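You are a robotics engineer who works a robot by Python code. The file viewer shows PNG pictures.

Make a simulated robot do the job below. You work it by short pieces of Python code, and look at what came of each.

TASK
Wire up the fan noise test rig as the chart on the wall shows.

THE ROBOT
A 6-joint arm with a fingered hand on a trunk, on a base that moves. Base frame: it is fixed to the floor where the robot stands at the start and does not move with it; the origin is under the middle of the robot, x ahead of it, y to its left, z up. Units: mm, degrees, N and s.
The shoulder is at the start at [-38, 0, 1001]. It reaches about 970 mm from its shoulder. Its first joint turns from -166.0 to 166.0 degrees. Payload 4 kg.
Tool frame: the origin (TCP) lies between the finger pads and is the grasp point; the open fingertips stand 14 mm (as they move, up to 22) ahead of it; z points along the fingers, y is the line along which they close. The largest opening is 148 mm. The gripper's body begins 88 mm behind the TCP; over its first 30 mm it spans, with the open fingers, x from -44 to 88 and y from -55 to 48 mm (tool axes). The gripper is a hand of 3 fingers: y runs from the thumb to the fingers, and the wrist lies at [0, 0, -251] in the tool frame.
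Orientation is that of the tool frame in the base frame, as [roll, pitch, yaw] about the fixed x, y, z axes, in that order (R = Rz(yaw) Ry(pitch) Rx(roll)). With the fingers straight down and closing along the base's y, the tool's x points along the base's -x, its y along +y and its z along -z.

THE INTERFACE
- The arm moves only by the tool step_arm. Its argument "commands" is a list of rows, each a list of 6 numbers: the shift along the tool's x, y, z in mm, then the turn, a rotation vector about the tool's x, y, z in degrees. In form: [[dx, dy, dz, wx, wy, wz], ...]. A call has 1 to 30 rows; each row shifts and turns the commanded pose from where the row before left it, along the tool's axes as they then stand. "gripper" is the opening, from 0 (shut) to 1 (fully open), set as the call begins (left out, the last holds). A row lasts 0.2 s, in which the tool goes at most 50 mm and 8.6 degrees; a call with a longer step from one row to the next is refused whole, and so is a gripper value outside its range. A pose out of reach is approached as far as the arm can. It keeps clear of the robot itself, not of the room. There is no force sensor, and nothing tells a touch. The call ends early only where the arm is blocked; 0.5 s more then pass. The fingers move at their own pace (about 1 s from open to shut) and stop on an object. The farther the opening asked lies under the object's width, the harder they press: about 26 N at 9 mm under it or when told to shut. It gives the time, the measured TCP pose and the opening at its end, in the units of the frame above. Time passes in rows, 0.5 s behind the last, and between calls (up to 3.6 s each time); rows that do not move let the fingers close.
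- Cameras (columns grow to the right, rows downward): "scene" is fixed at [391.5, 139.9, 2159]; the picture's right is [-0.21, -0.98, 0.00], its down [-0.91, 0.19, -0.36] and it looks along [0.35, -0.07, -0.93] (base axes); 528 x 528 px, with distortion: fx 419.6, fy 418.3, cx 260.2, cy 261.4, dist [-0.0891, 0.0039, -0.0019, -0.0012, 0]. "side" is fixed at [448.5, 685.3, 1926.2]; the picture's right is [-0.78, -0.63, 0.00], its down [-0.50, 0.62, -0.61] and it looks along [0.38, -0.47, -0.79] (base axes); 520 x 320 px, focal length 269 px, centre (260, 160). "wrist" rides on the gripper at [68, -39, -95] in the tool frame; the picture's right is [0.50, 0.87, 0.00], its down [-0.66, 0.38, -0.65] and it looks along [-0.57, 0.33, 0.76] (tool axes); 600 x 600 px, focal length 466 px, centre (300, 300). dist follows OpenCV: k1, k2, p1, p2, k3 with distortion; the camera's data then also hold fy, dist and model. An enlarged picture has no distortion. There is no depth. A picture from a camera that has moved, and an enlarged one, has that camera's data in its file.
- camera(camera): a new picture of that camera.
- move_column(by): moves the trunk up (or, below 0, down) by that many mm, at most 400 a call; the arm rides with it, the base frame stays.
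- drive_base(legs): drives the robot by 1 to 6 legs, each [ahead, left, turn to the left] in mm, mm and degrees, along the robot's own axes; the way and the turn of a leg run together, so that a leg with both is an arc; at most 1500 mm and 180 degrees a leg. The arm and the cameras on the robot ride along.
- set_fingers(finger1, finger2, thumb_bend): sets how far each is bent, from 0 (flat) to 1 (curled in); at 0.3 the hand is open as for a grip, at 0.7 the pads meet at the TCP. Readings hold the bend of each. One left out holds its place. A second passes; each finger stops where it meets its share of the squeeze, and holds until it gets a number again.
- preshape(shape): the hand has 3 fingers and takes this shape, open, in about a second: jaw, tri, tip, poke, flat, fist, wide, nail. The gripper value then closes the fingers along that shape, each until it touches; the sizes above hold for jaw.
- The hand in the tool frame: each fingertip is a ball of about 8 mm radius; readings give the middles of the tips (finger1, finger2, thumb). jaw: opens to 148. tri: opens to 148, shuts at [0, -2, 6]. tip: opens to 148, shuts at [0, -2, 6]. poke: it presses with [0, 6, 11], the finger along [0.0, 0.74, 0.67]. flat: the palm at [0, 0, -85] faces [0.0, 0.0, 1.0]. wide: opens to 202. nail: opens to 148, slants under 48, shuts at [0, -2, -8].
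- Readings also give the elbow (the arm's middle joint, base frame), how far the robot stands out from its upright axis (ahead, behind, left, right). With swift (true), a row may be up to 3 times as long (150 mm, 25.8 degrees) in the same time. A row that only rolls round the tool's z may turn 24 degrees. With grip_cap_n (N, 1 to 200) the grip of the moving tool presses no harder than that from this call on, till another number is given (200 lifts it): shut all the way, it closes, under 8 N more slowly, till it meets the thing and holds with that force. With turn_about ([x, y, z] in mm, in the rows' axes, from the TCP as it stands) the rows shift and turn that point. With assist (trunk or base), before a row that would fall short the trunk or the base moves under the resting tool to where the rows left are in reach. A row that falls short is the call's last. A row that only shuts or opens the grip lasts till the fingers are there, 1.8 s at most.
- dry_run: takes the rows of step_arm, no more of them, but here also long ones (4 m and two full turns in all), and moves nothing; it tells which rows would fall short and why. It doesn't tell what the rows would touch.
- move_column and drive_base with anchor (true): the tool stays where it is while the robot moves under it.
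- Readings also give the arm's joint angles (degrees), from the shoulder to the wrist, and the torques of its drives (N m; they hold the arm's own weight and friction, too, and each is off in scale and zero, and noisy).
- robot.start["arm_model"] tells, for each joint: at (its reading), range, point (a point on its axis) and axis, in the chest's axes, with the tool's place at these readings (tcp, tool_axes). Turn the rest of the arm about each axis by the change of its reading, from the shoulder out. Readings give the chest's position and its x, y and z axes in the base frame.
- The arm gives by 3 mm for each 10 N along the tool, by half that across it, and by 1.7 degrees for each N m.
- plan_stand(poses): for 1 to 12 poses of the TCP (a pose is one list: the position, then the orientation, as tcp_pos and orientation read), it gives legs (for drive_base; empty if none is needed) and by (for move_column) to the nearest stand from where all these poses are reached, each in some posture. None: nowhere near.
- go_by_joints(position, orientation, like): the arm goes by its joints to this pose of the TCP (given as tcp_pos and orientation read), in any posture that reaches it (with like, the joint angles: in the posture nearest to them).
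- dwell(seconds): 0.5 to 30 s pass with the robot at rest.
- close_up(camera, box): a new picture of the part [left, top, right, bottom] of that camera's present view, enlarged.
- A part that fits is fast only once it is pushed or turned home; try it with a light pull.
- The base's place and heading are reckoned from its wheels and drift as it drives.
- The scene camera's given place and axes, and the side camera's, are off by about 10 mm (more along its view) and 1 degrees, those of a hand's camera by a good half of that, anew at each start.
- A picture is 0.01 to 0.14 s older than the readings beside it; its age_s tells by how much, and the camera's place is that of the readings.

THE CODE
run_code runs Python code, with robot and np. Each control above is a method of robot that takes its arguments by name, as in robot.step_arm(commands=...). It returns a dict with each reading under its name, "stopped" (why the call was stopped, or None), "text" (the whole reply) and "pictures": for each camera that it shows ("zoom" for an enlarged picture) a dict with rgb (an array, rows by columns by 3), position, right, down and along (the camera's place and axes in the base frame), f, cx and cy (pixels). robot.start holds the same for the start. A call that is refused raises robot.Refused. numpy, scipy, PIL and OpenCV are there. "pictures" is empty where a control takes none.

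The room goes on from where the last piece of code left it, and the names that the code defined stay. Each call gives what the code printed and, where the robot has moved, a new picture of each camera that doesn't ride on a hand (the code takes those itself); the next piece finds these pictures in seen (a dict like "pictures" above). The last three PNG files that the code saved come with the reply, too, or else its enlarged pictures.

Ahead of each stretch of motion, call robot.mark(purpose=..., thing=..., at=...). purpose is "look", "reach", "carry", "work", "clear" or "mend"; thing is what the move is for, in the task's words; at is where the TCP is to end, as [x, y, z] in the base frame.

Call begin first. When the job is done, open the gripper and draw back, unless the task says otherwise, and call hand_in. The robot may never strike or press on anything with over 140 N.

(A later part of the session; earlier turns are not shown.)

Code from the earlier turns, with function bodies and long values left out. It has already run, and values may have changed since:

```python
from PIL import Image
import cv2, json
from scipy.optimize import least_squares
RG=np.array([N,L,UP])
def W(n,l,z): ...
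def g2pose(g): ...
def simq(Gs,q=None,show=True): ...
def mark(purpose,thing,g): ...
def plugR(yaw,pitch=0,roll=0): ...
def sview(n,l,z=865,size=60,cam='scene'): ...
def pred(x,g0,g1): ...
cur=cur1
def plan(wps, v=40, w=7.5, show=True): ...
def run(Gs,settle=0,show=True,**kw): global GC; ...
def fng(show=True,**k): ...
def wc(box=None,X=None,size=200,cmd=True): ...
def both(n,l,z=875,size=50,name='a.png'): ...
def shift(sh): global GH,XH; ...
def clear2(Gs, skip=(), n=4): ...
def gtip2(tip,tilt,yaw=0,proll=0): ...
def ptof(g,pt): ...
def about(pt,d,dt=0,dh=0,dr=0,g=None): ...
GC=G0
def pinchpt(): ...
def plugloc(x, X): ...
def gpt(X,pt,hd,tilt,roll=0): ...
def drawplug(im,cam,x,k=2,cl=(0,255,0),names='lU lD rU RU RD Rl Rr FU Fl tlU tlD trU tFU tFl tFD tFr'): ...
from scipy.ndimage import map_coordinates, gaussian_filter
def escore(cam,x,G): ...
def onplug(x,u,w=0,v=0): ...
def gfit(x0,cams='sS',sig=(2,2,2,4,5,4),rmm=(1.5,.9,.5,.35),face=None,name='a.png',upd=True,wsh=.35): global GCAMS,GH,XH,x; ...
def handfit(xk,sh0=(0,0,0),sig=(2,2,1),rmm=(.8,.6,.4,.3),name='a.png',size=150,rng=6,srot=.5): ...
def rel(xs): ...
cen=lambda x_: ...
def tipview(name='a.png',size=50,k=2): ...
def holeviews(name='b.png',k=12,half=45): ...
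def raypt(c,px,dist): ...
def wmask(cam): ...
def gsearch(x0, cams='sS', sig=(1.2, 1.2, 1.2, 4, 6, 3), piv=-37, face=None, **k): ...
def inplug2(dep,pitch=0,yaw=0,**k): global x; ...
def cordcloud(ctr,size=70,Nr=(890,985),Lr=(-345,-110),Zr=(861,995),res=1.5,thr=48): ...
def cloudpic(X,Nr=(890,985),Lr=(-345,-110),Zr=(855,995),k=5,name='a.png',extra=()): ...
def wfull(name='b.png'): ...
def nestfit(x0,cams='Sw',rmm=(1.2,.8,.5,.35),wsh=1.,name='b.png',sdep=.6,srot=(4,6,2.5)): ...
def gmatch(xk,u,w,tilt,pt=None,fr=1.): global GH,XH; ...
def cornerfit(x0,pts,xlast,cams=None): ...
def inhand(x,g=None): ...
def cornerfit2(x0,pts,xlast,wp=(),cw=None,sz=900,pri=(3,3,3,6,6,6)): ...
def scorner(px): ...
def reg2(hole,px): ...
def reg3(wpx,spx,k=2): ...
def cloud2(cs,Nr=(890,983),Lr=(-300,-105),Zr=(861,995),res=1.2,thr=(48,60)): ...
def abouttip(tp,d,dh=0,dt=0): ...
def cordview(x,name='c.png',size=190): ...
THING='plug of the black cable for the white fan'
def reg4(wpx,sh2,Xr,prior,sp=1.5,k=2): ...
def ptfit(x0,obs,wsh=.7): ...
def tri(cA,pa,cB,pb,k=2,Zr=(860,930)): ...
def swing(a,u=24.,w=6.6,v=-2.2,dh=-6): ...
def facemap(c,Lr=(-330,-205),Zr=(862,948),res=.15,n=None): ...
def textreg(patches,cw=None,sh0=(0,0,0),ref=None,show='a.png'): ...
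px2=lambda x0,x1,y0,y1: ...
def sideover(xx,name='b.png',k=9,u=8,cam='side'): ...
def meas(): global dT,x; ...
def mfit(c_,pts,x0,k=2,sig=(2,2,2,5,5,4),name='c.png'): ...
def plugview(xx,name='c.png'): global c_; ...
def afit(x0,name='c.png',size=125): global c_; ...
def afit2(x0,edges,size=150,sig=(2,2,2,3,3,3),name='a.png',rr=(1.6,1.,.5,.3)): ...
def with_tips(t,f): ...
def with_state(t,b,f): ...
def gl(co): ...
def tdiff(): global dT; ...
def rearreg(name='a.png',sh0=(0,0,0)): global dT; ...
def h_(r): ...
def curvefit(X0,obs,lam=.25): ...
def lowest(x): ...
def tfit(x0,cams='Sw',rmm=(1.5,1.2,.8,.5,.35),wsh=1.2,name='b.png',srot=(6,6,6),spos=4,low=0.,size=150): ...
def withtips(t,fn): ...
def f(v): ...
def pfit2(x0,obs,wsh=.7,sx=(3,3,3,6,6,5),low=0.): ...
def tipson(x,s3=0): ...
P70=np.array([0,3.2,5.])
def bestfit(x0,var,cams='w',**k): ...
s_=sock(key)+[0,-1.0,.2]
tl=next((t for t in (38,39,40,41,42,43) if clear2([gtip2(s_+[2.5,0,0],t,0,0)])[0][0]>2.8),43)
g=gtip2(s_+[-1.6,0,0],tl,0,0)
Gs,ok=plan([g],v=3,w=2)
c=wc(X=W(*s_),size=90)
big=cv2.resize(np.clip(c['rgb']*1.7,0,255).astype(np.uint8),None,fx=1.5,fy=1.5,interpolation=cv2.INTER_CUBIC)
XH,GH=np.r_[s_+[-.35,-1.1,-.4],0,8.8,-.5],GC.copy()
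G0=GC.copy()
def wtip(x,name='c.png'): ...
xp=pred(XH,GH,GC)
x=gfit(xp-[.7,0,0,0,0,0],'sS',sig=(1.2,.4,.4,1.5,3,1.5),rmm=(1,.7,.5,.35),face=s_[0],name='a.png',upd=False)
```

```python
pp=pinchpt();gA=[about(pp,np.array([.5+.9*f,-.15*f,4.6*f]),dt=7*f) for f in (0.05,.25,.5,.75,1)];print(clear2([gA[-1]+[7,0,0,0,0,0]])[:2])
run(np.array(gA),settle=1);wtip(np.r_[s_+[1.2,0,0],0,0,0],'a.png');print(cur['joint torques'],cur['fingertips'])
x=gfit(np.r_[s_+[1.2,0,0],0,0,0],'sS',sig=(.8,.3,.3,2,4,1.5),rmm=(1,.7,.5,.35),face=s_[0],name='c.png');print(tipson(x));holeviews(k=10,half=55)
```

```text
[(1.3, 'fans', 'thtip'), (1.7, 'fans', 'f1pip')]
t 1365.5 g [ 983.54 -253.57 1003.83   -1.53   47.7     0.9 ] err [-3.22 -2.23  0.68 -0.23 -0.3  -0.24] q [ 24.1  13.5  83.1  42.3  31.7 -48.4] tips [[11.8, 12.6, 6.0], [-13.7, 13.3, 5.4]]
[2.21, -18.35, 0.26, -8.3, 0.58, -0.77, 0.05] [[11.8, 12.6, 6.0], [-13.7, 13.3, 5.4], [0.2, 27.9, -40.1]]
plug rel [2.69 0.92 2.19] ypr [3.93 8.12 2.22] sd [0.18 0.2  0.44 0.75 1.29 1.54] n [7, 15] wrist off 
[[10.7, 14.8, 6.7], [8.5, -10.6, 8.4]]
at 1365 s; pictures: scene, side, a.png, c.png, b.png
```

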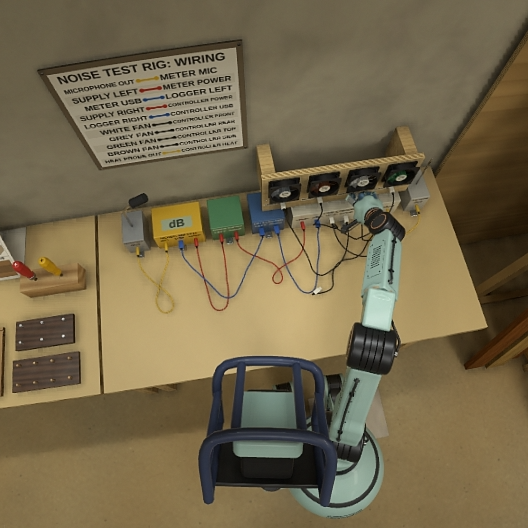

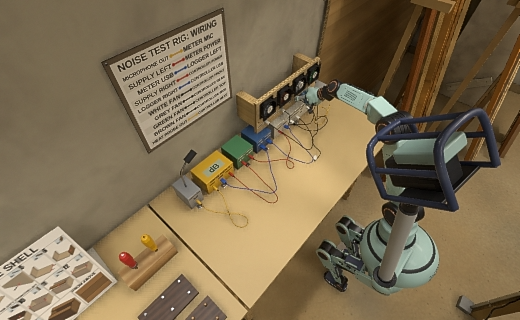

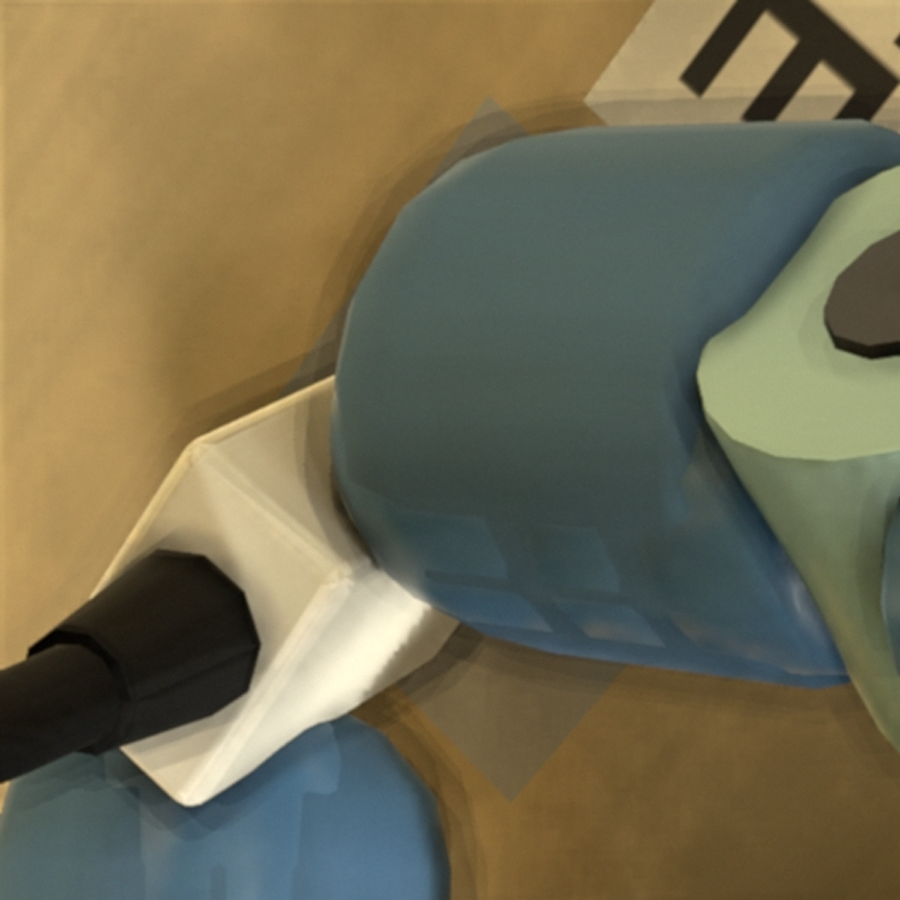

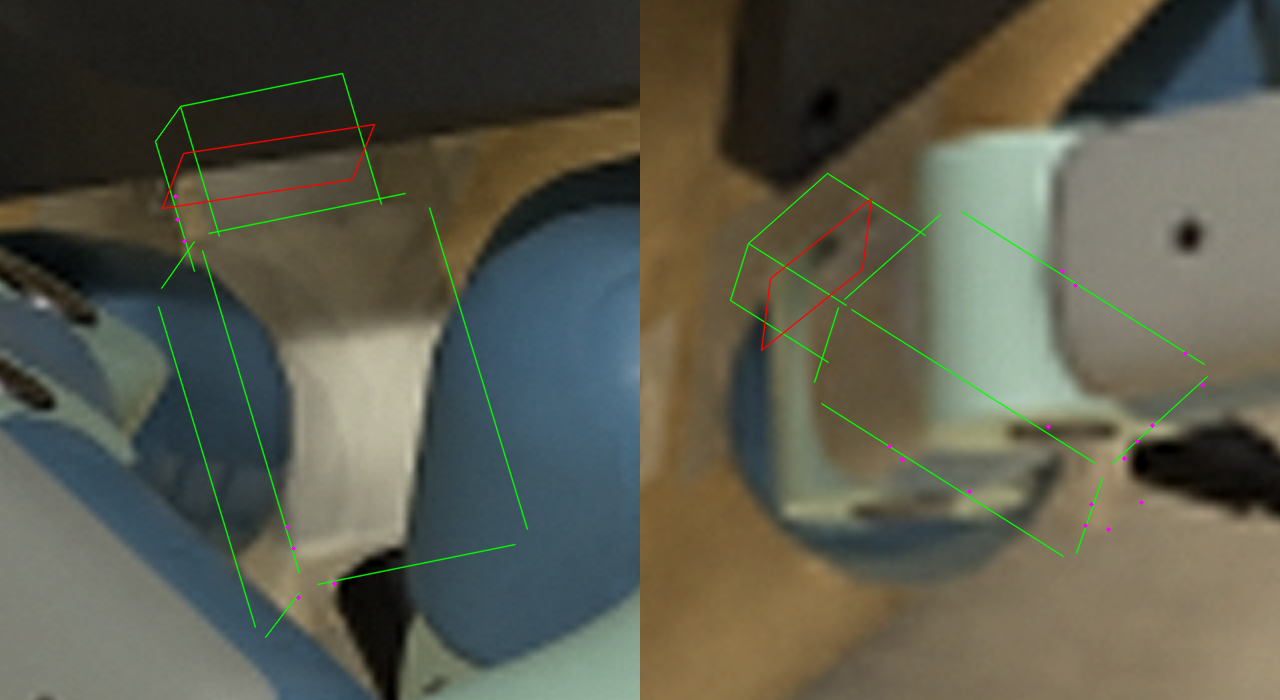

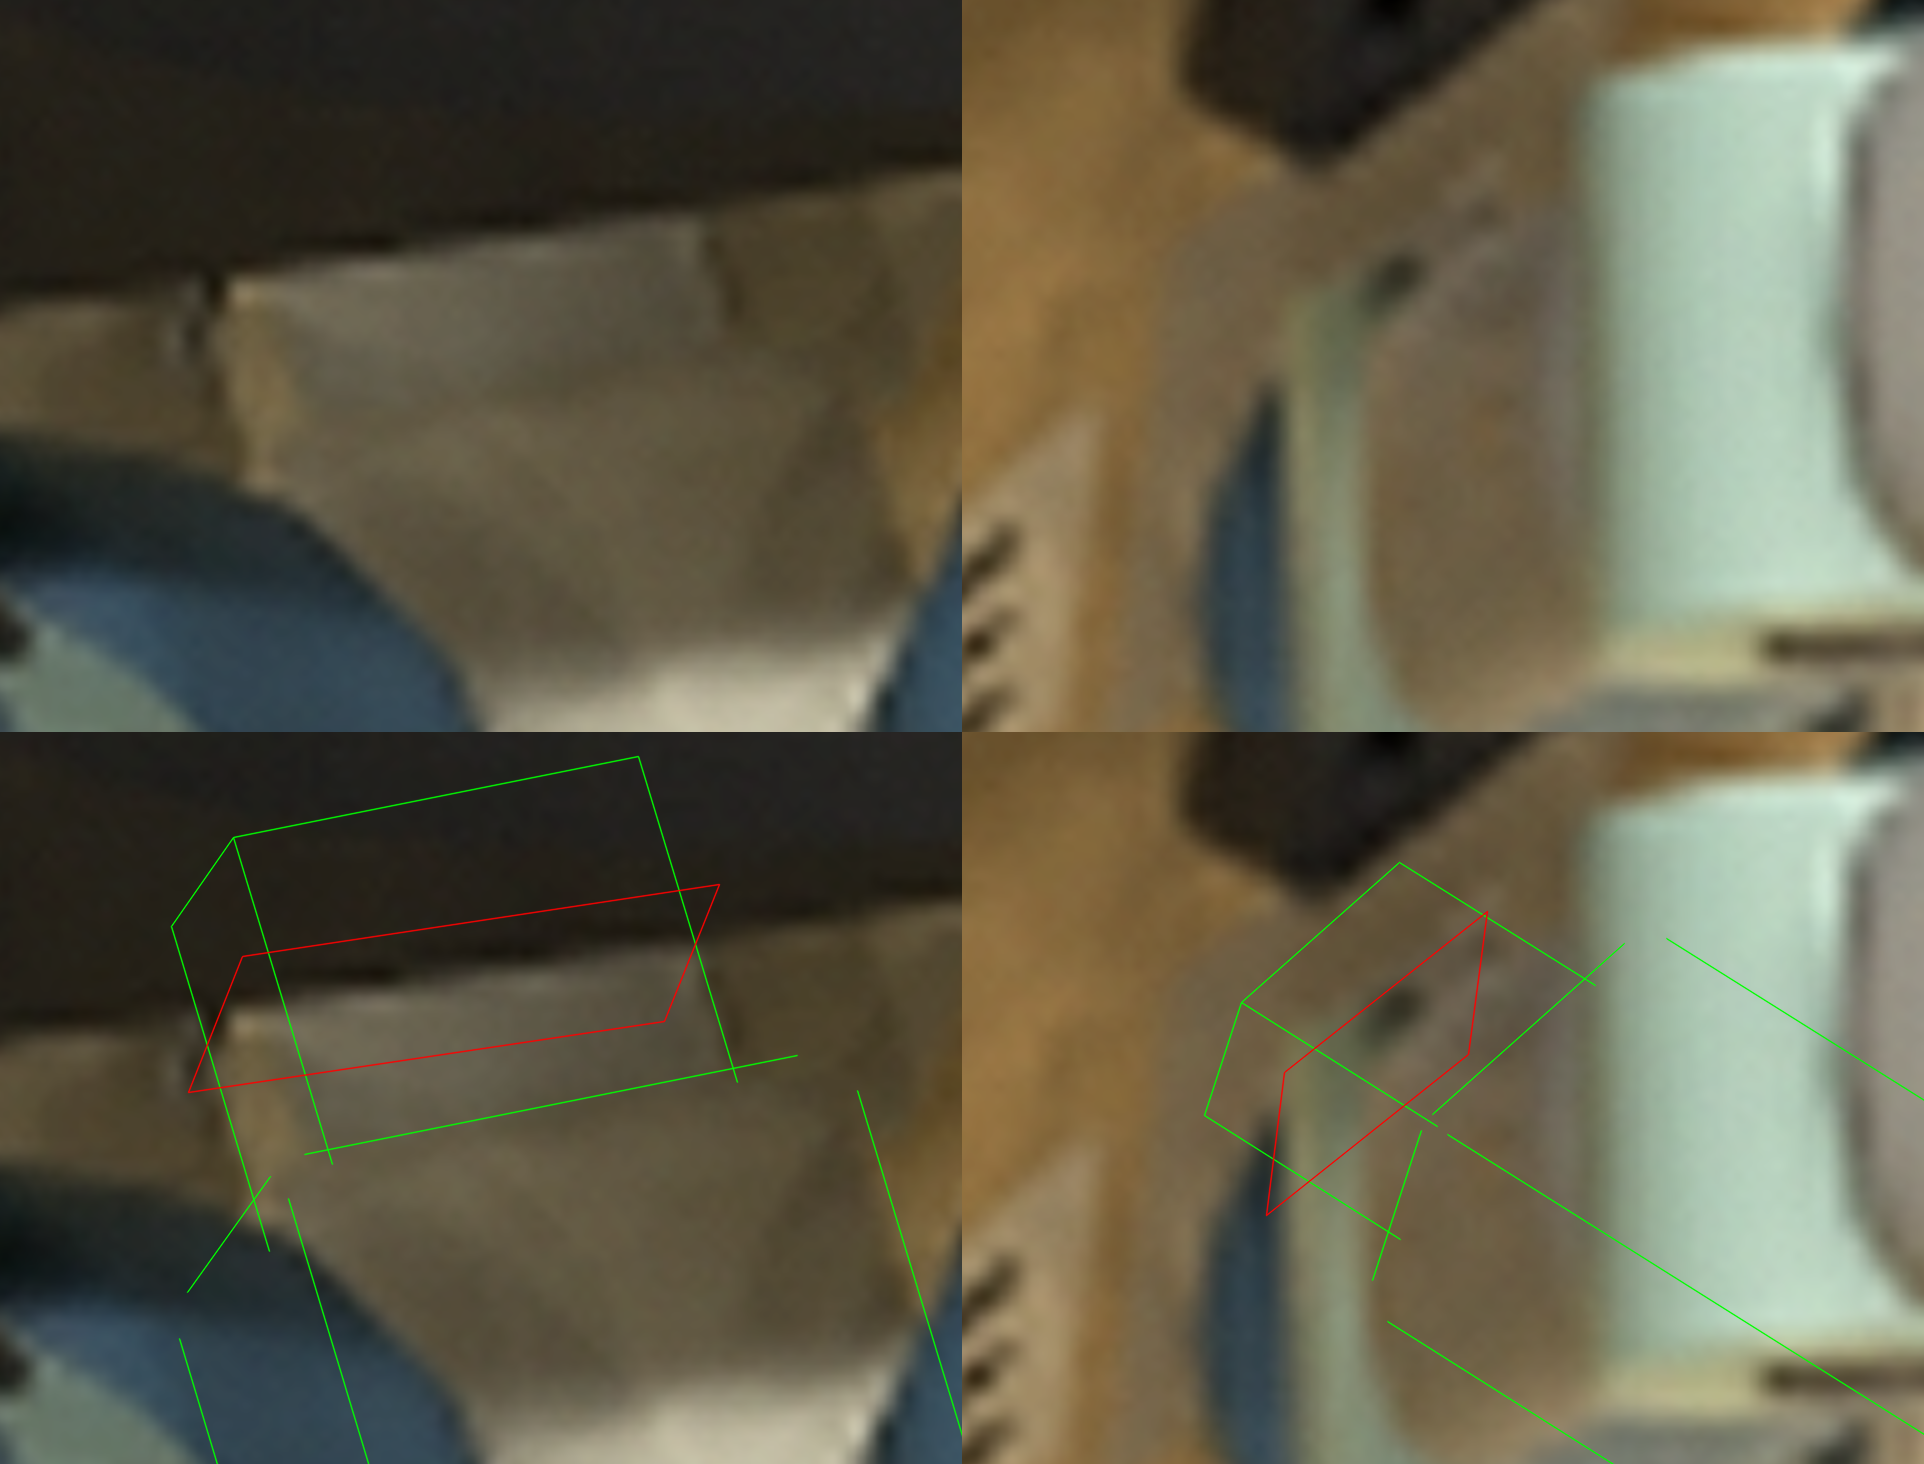

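```python
print(cur['bend'], cur['fingertips'], clear2([GC])[:4])
cW=wc(X=W(*onplug(np.r_[s_+[1.2,0,0],0,0,0],22)),size=130)
x3,s3=pfit2(np.r_[s_+[1,0,0],0,-14,0],[(cW,1.5,.25,[((0,7,-4.5),(192,443)),((0,7,4.5),(345,577)),((0,-7,4.5),(190,808)),((-9,0,0),(72,692))],[(((0,7,-4.5),(22,7,-4.5)),(333,376)),(((0,-7,4.5),(22,-7,4.5)),(437,655))])],wsh=2,sx=(.4,.3,.3,5,8,4),low=None)
print(tipson(x3,s3))
both(*(s_+[-25,0,28]),42,'a.png');wfull('b.png')
```

```text
[0.65, 0.64, 1.0] [[11.8, 12.6, 6.0], [-13.7, 13.3, 5.4], [0.2, 27.9, -40.1]] [(5.1, 'fans', 'f1dippip'), (6.5, 'fans', 'f2dippip'), (6.6, 'fans', 'thtip'), (9.0, 'panel', 'f1tip')]
[1020.33 -253.8   991.13    1.17   -3.81   -1.3     6.87   -1.41   -1.72] [-0.2 -1.1  0.8  0.8  0.   0.3 -0.4  0.1 -0.6  0.2  0.2 -0.1 -0.1  0.2  1.3 -0.3  3.4 -0.7 -0.9  0. ]
[[3.5, 15.8, 7.0], [2.4, -9.6, 6.8]]
at 1365 s; pictures: a.png, b.png
```

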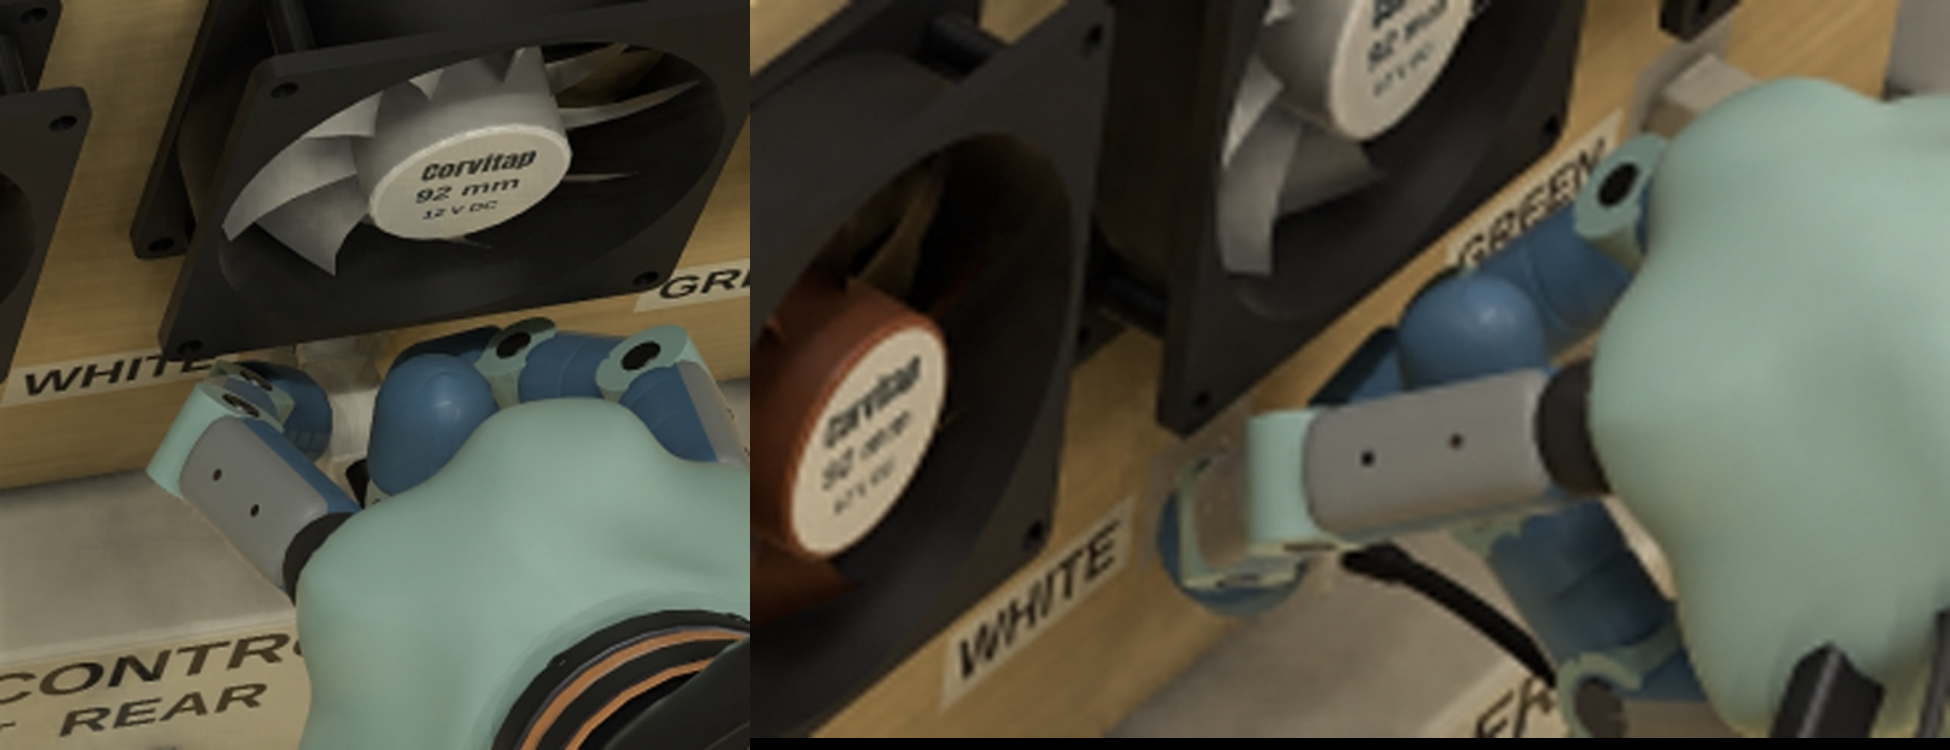

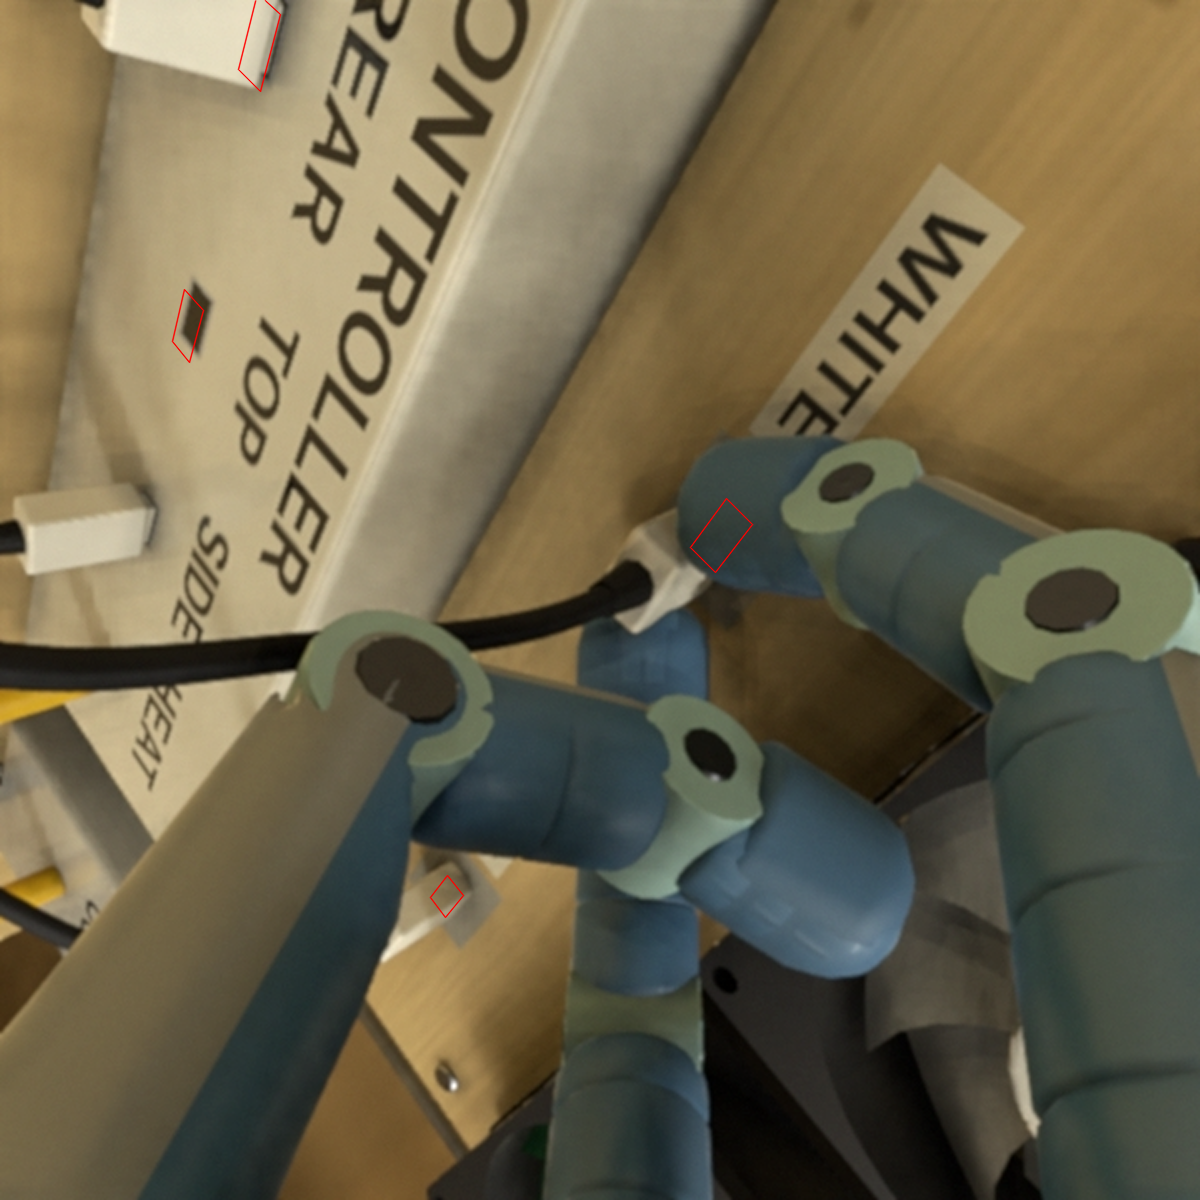

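```python
fng(a=.62,b=.62)
xk,sh=nestfit(np.r_[s_+[2,0,0],0,0,0],'sS',rmm=(1.8,1.2,.8,.5,.35),sdep=1.,name='c.png');print(tipson(xk));both(*(s_+[-25,0,-10]),42,'a.png');wfull('b.png')
```

```text
t 1366.6 bend [0.62, 0.62, 1.0] [[19.3, 11.8, 4.7], [-17.6, 11.7, 6.1], [0.1, 28.4, -38.1]] w 34.9
nest [ 1.13  0.17 -0.07] [ 5.27  0.63 -3.59] hand shift [-0. -0. -0.]
[[11.3, 22.7, 8.8], [8.0, -13.9, 4.8]]
at 1367 s; pictures: scene, side, c.png, a.png, b.png
```

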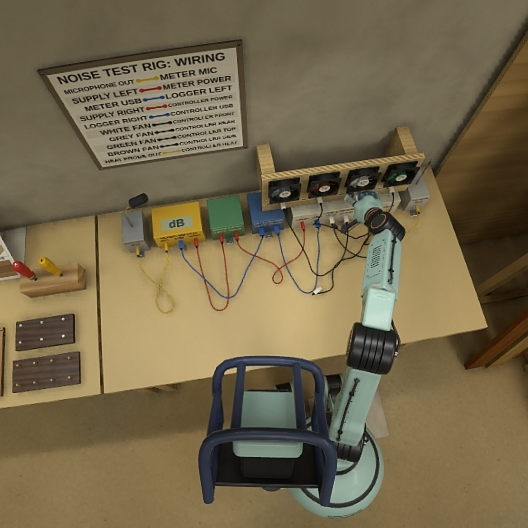

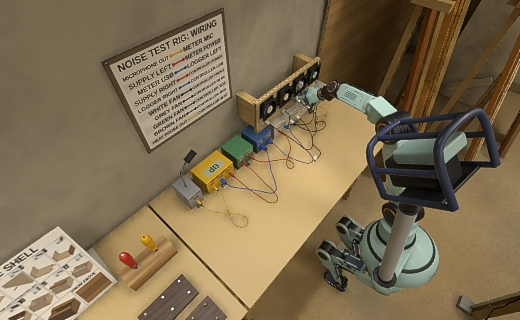

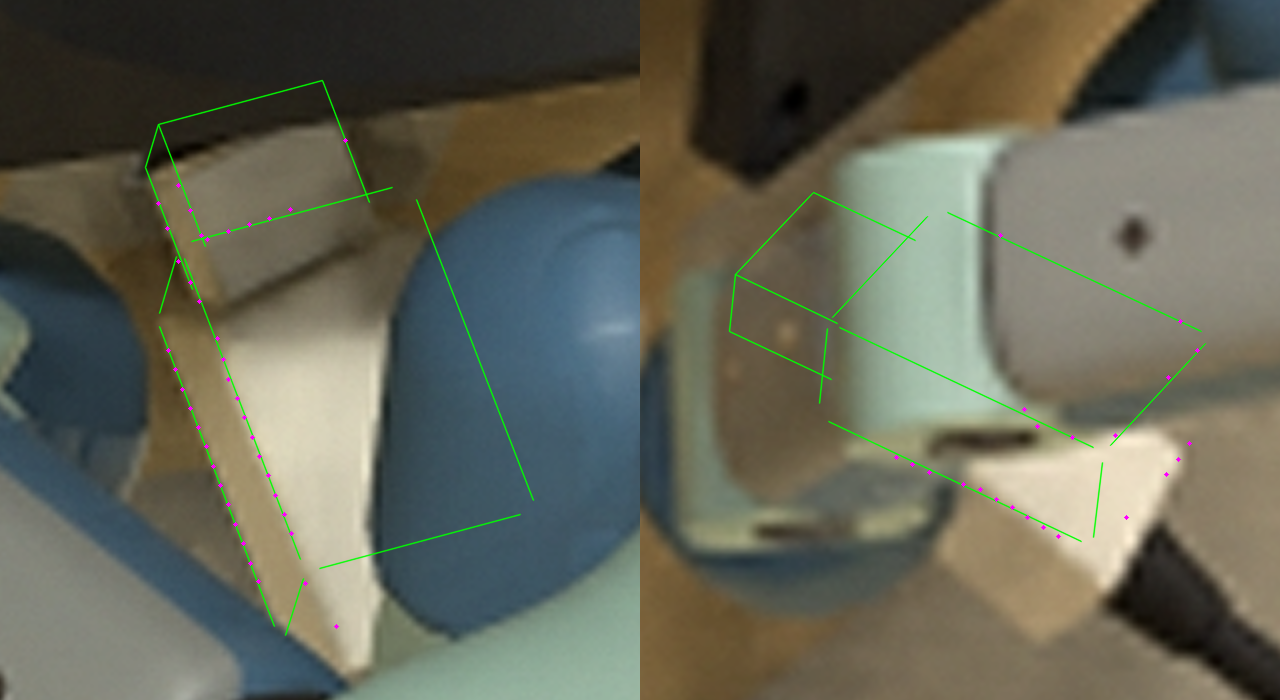

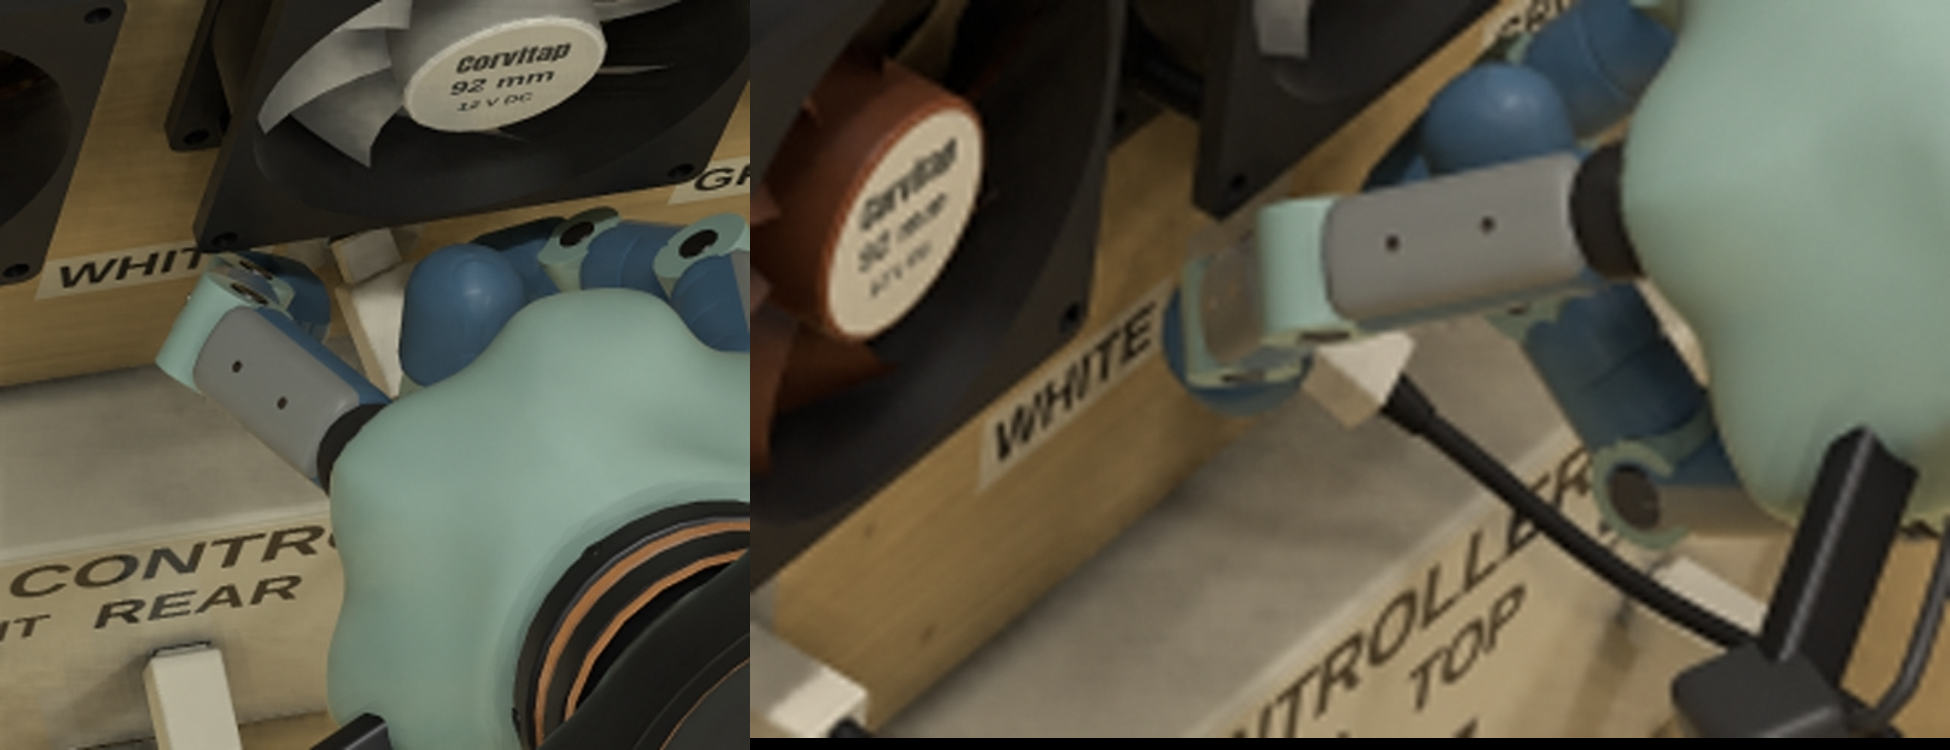

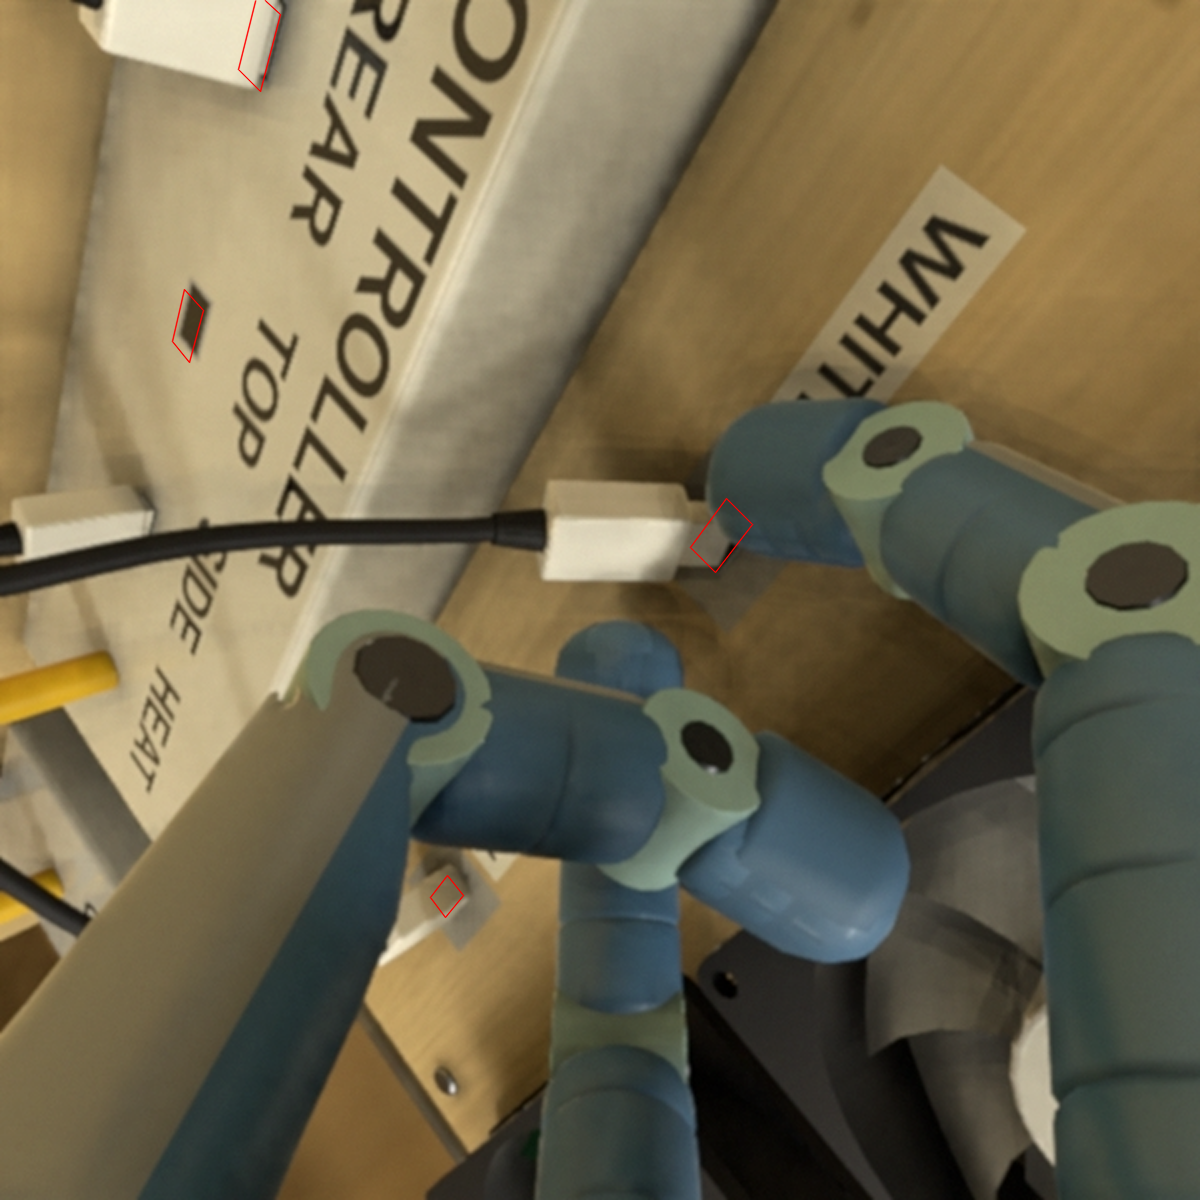

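```python
def camG(c_,bl):
    im=gaussian_filter(c_['rgb'].astype(float),(bl,bl,0));gy,gx=np.gradient(im,axis=(0,1));return (gx*bl,gy*bl)
x0=np.r_[s_+[0,0,0],7,22,-6];cw_=wc(X=W(*onplug(x0,15)),size=150);Gw=camG(cw_,3)
cs2=[sview(*onplug(x0,15),14,nm) for nm in ('scene','side')];Gs2=[camG(c_,1.5) for c_ in cs2]
rs=np.random.RandomState(1);sc_f=lambda y:sum(escore(c_,y,G_) for c_,G_ in zip(cs2,Gs2));best=x0.copy();bs=sc_f(best)
for f_,n_ in ((1,900),(.4,500),(.15,300)):
    b0=best.copy()
    for i in range(n_):
        y=b0+rs.uniform(-1,1,6)*np.array([1,1,1.2,7,9,9])*f_;s1=sc_f(y)
        if s1>bs: best,bs=y,s1
print(best[:3]-s_,best[3:])
xk=gfit(best,'sS',sig=(1,1,1,3,3,3),rmm=(1.2,.9,.5,.35),name='a.png',upd=False)
s3=handfit(xk,sig=(1.5,1.5,1.5),name='b.png',rng=5,srot=2);print(tipson(xk,s3))
x1=gfit(xk,'sSw',sig=(1,1,1,3,3,3),rmm=(2,1.5,1.2,.9,.5,.35),name='c.png',upd=False,wsh=1.5)
```

```text
[-0.07  1.14 -1.22] [12.12 22.73 -2.01]
plug rel [-0.54  1.99 -0.32] ypr [10.38 21.13 -0.78] sd [0.21 0.23 0.47 0.68 1.11 0.91] n [22, 25] wrist off 
hand shift [-2.64  2.23  0.89] rot [ 1.51  6.34 -2.12] ray [ 0.8  -0.51 -0.3 ] n 51
[[16.6, 25.2, 14.4], [9.9, -11.1, 14.6]]
plug rel [-2.87  4.75  4.31] ypr [22.46 34.84 -8.68] sd [0.15 0.17 0.19 0.62 0.4  0.49] n [24, 37, 59] wrist off [ 3.04 -2.88 -3.78]
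at 1367 s; pictures: a.png, b.png, c.png
```

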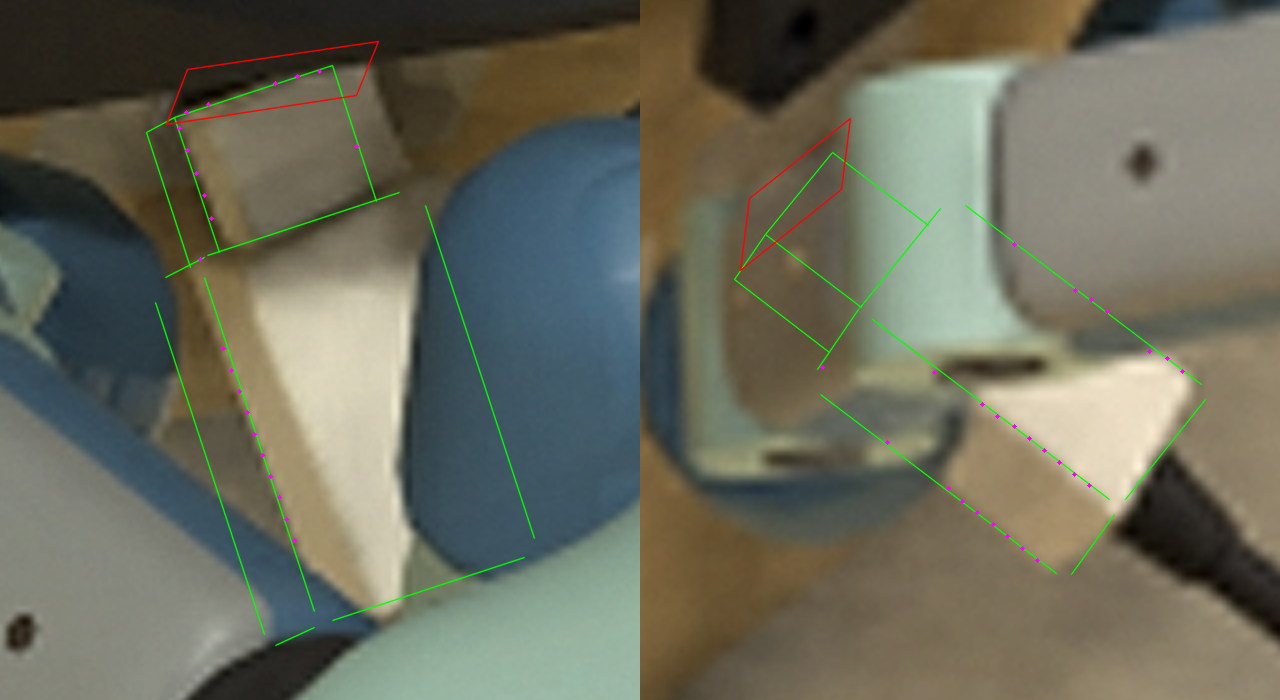

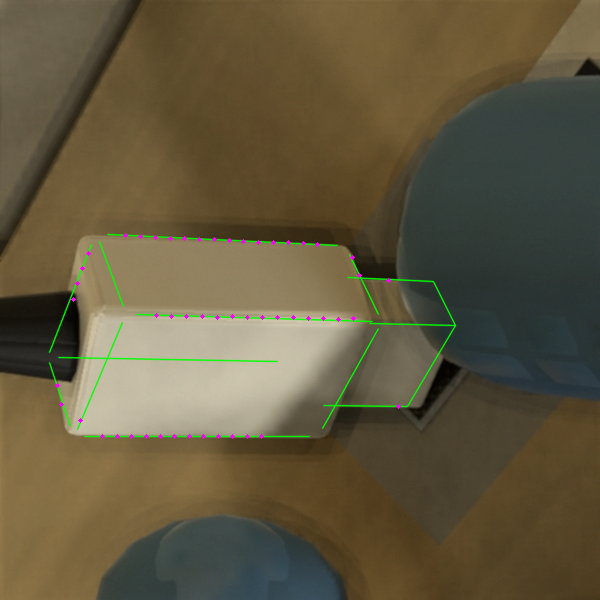

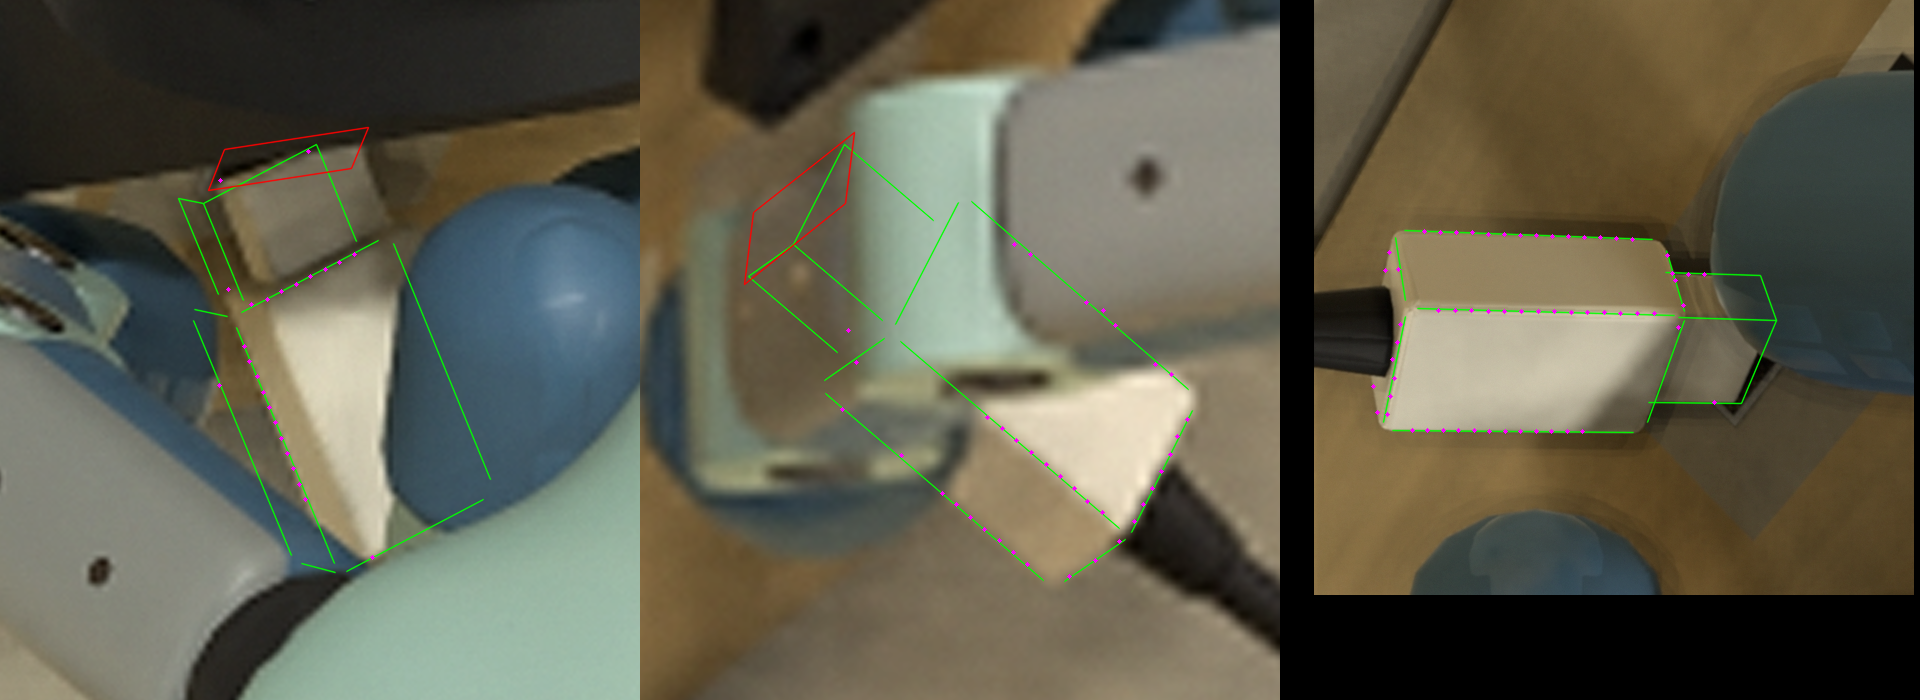

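```python
xk=gfit(np.r_[s_+[-.6,.6,.3],22,34,-8.5],'sSw',sig=(.8,.8,.8,2,2,2),rmm=(.8,.6,.5,.35),name='c.png',upd=False,wsh=1.5)
s3=handfit(xk,sig=(1.5,1.5,1.5),name='b.png',rng=3,srot=1);u_=np.array([.8,-.51,-.3]);s3=s3-u_*(u_@s3)*.8;print(s3)
def gfor(xk,u,w,tilt,pt,fy=1.):
    ey=RG@plugR(*xk[3:])@[0,1,0]
    def f(v):
        P,R=g2pose(np.r_[0,0,0,v[0],tilt,v[1]]);ex=RG@R@[1,0,0];return np.cross(ex,ey)
    v=least_squares(f,[xk[3],0.]).x*fy;return gpt(onplug(xk,u,w),pt,v[0],tilt,v[1])
for tl in (46,50,53): g=gfor(xk,-12,-.5,tl,P70);print(tl,g,clear2([g])[:3])
gF=gfor(xk,-12.5,-.5,50,P70,.9);gM=gfor(xk,-8,11,50,P70,.8);gL=gfor(xk,2,14,49,P70,.35)
shift(s3);Gs,ok=plan([gL,gM,gF],v=5,w=3.5);simq(Gs);print(clear2(Gs)[:4],len(Gs))
def mind(Gs,xk):
    o=[]
    for g in Gs:
        for t in cur['fingertips'][:2]:
            p=plugloc(xk,ptof(g,np.array(t)))+[30,0,0];o.append(min(np.linalg.norm(p-np.clip(p,[0,-7,-4.5],[22,7,4.5])),np.linalg.norm(p-[np.clip(p[0],-40,0),0,0])-3)-8)
    return np.round(np.array(o).reshape(-1,2).min(1),1)
print(mind(Gs,xk))
```

```text
plug rel [ 0.44  0.15 -0.44] ypr [19.68 31.95 -8.6 ] sd [0.11 0.08 0.18 0.32 0.38 0.49] n [51, 36, 26] wrist off [-3.1   2.07  1.57]
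hand shift [-1.65 -1.82 -1.62] rot [0.38 1.29 1.03] ray [ 0.8  -0.52 -0.31] n 53
[-1.71 -1.78 -1.6 ]
46 [ 979.87 -265.78  980.1    15.1    46.     -7.29] [(11.1, 'fans', 'f2pip'), (12.4, 'panel', 'f2tip'), (13.8, 'device', 'f1tip')]
50 [ 979.08 -266.05  979.63   15.1    50.     -7.29] [(12.8, 'panel', 'f2tip'), (13.9, 'fans', 'f2pip'), (14.2, 'device', 'f1tip')]
53 [ 978.52 -266.26  979.24   15.1    53.     -7.29] [(13.1, 'panel', 'f2tip'), (14.5, 'device', 'f1tip'), (16.2, 'fans', 'f2pip')]
10 rows 1 0 every row is in reach []
n 10 end q [ 29.  16.  85.  60.  37. -83.] min [ 25.  14.  83.  44.  32. -83.] max [ 29.  16.  85.  60.  37. -52.] step [1. 0. 1. 3. 1. 6.] err 0.0
[(6.9, 'fans', 'f1dippip'), (7.3, 'fans', 'f2dippip'), (9.1, 'fans', 'thtip'), (11.7, 'panel', 'f2tip')] 10
[5.1 7.  7.8 7.7 7.2 5.4 3.9 3.6 3.7 3.8]
at 1367 s; pictures: scene, side, c.png, b.png
```

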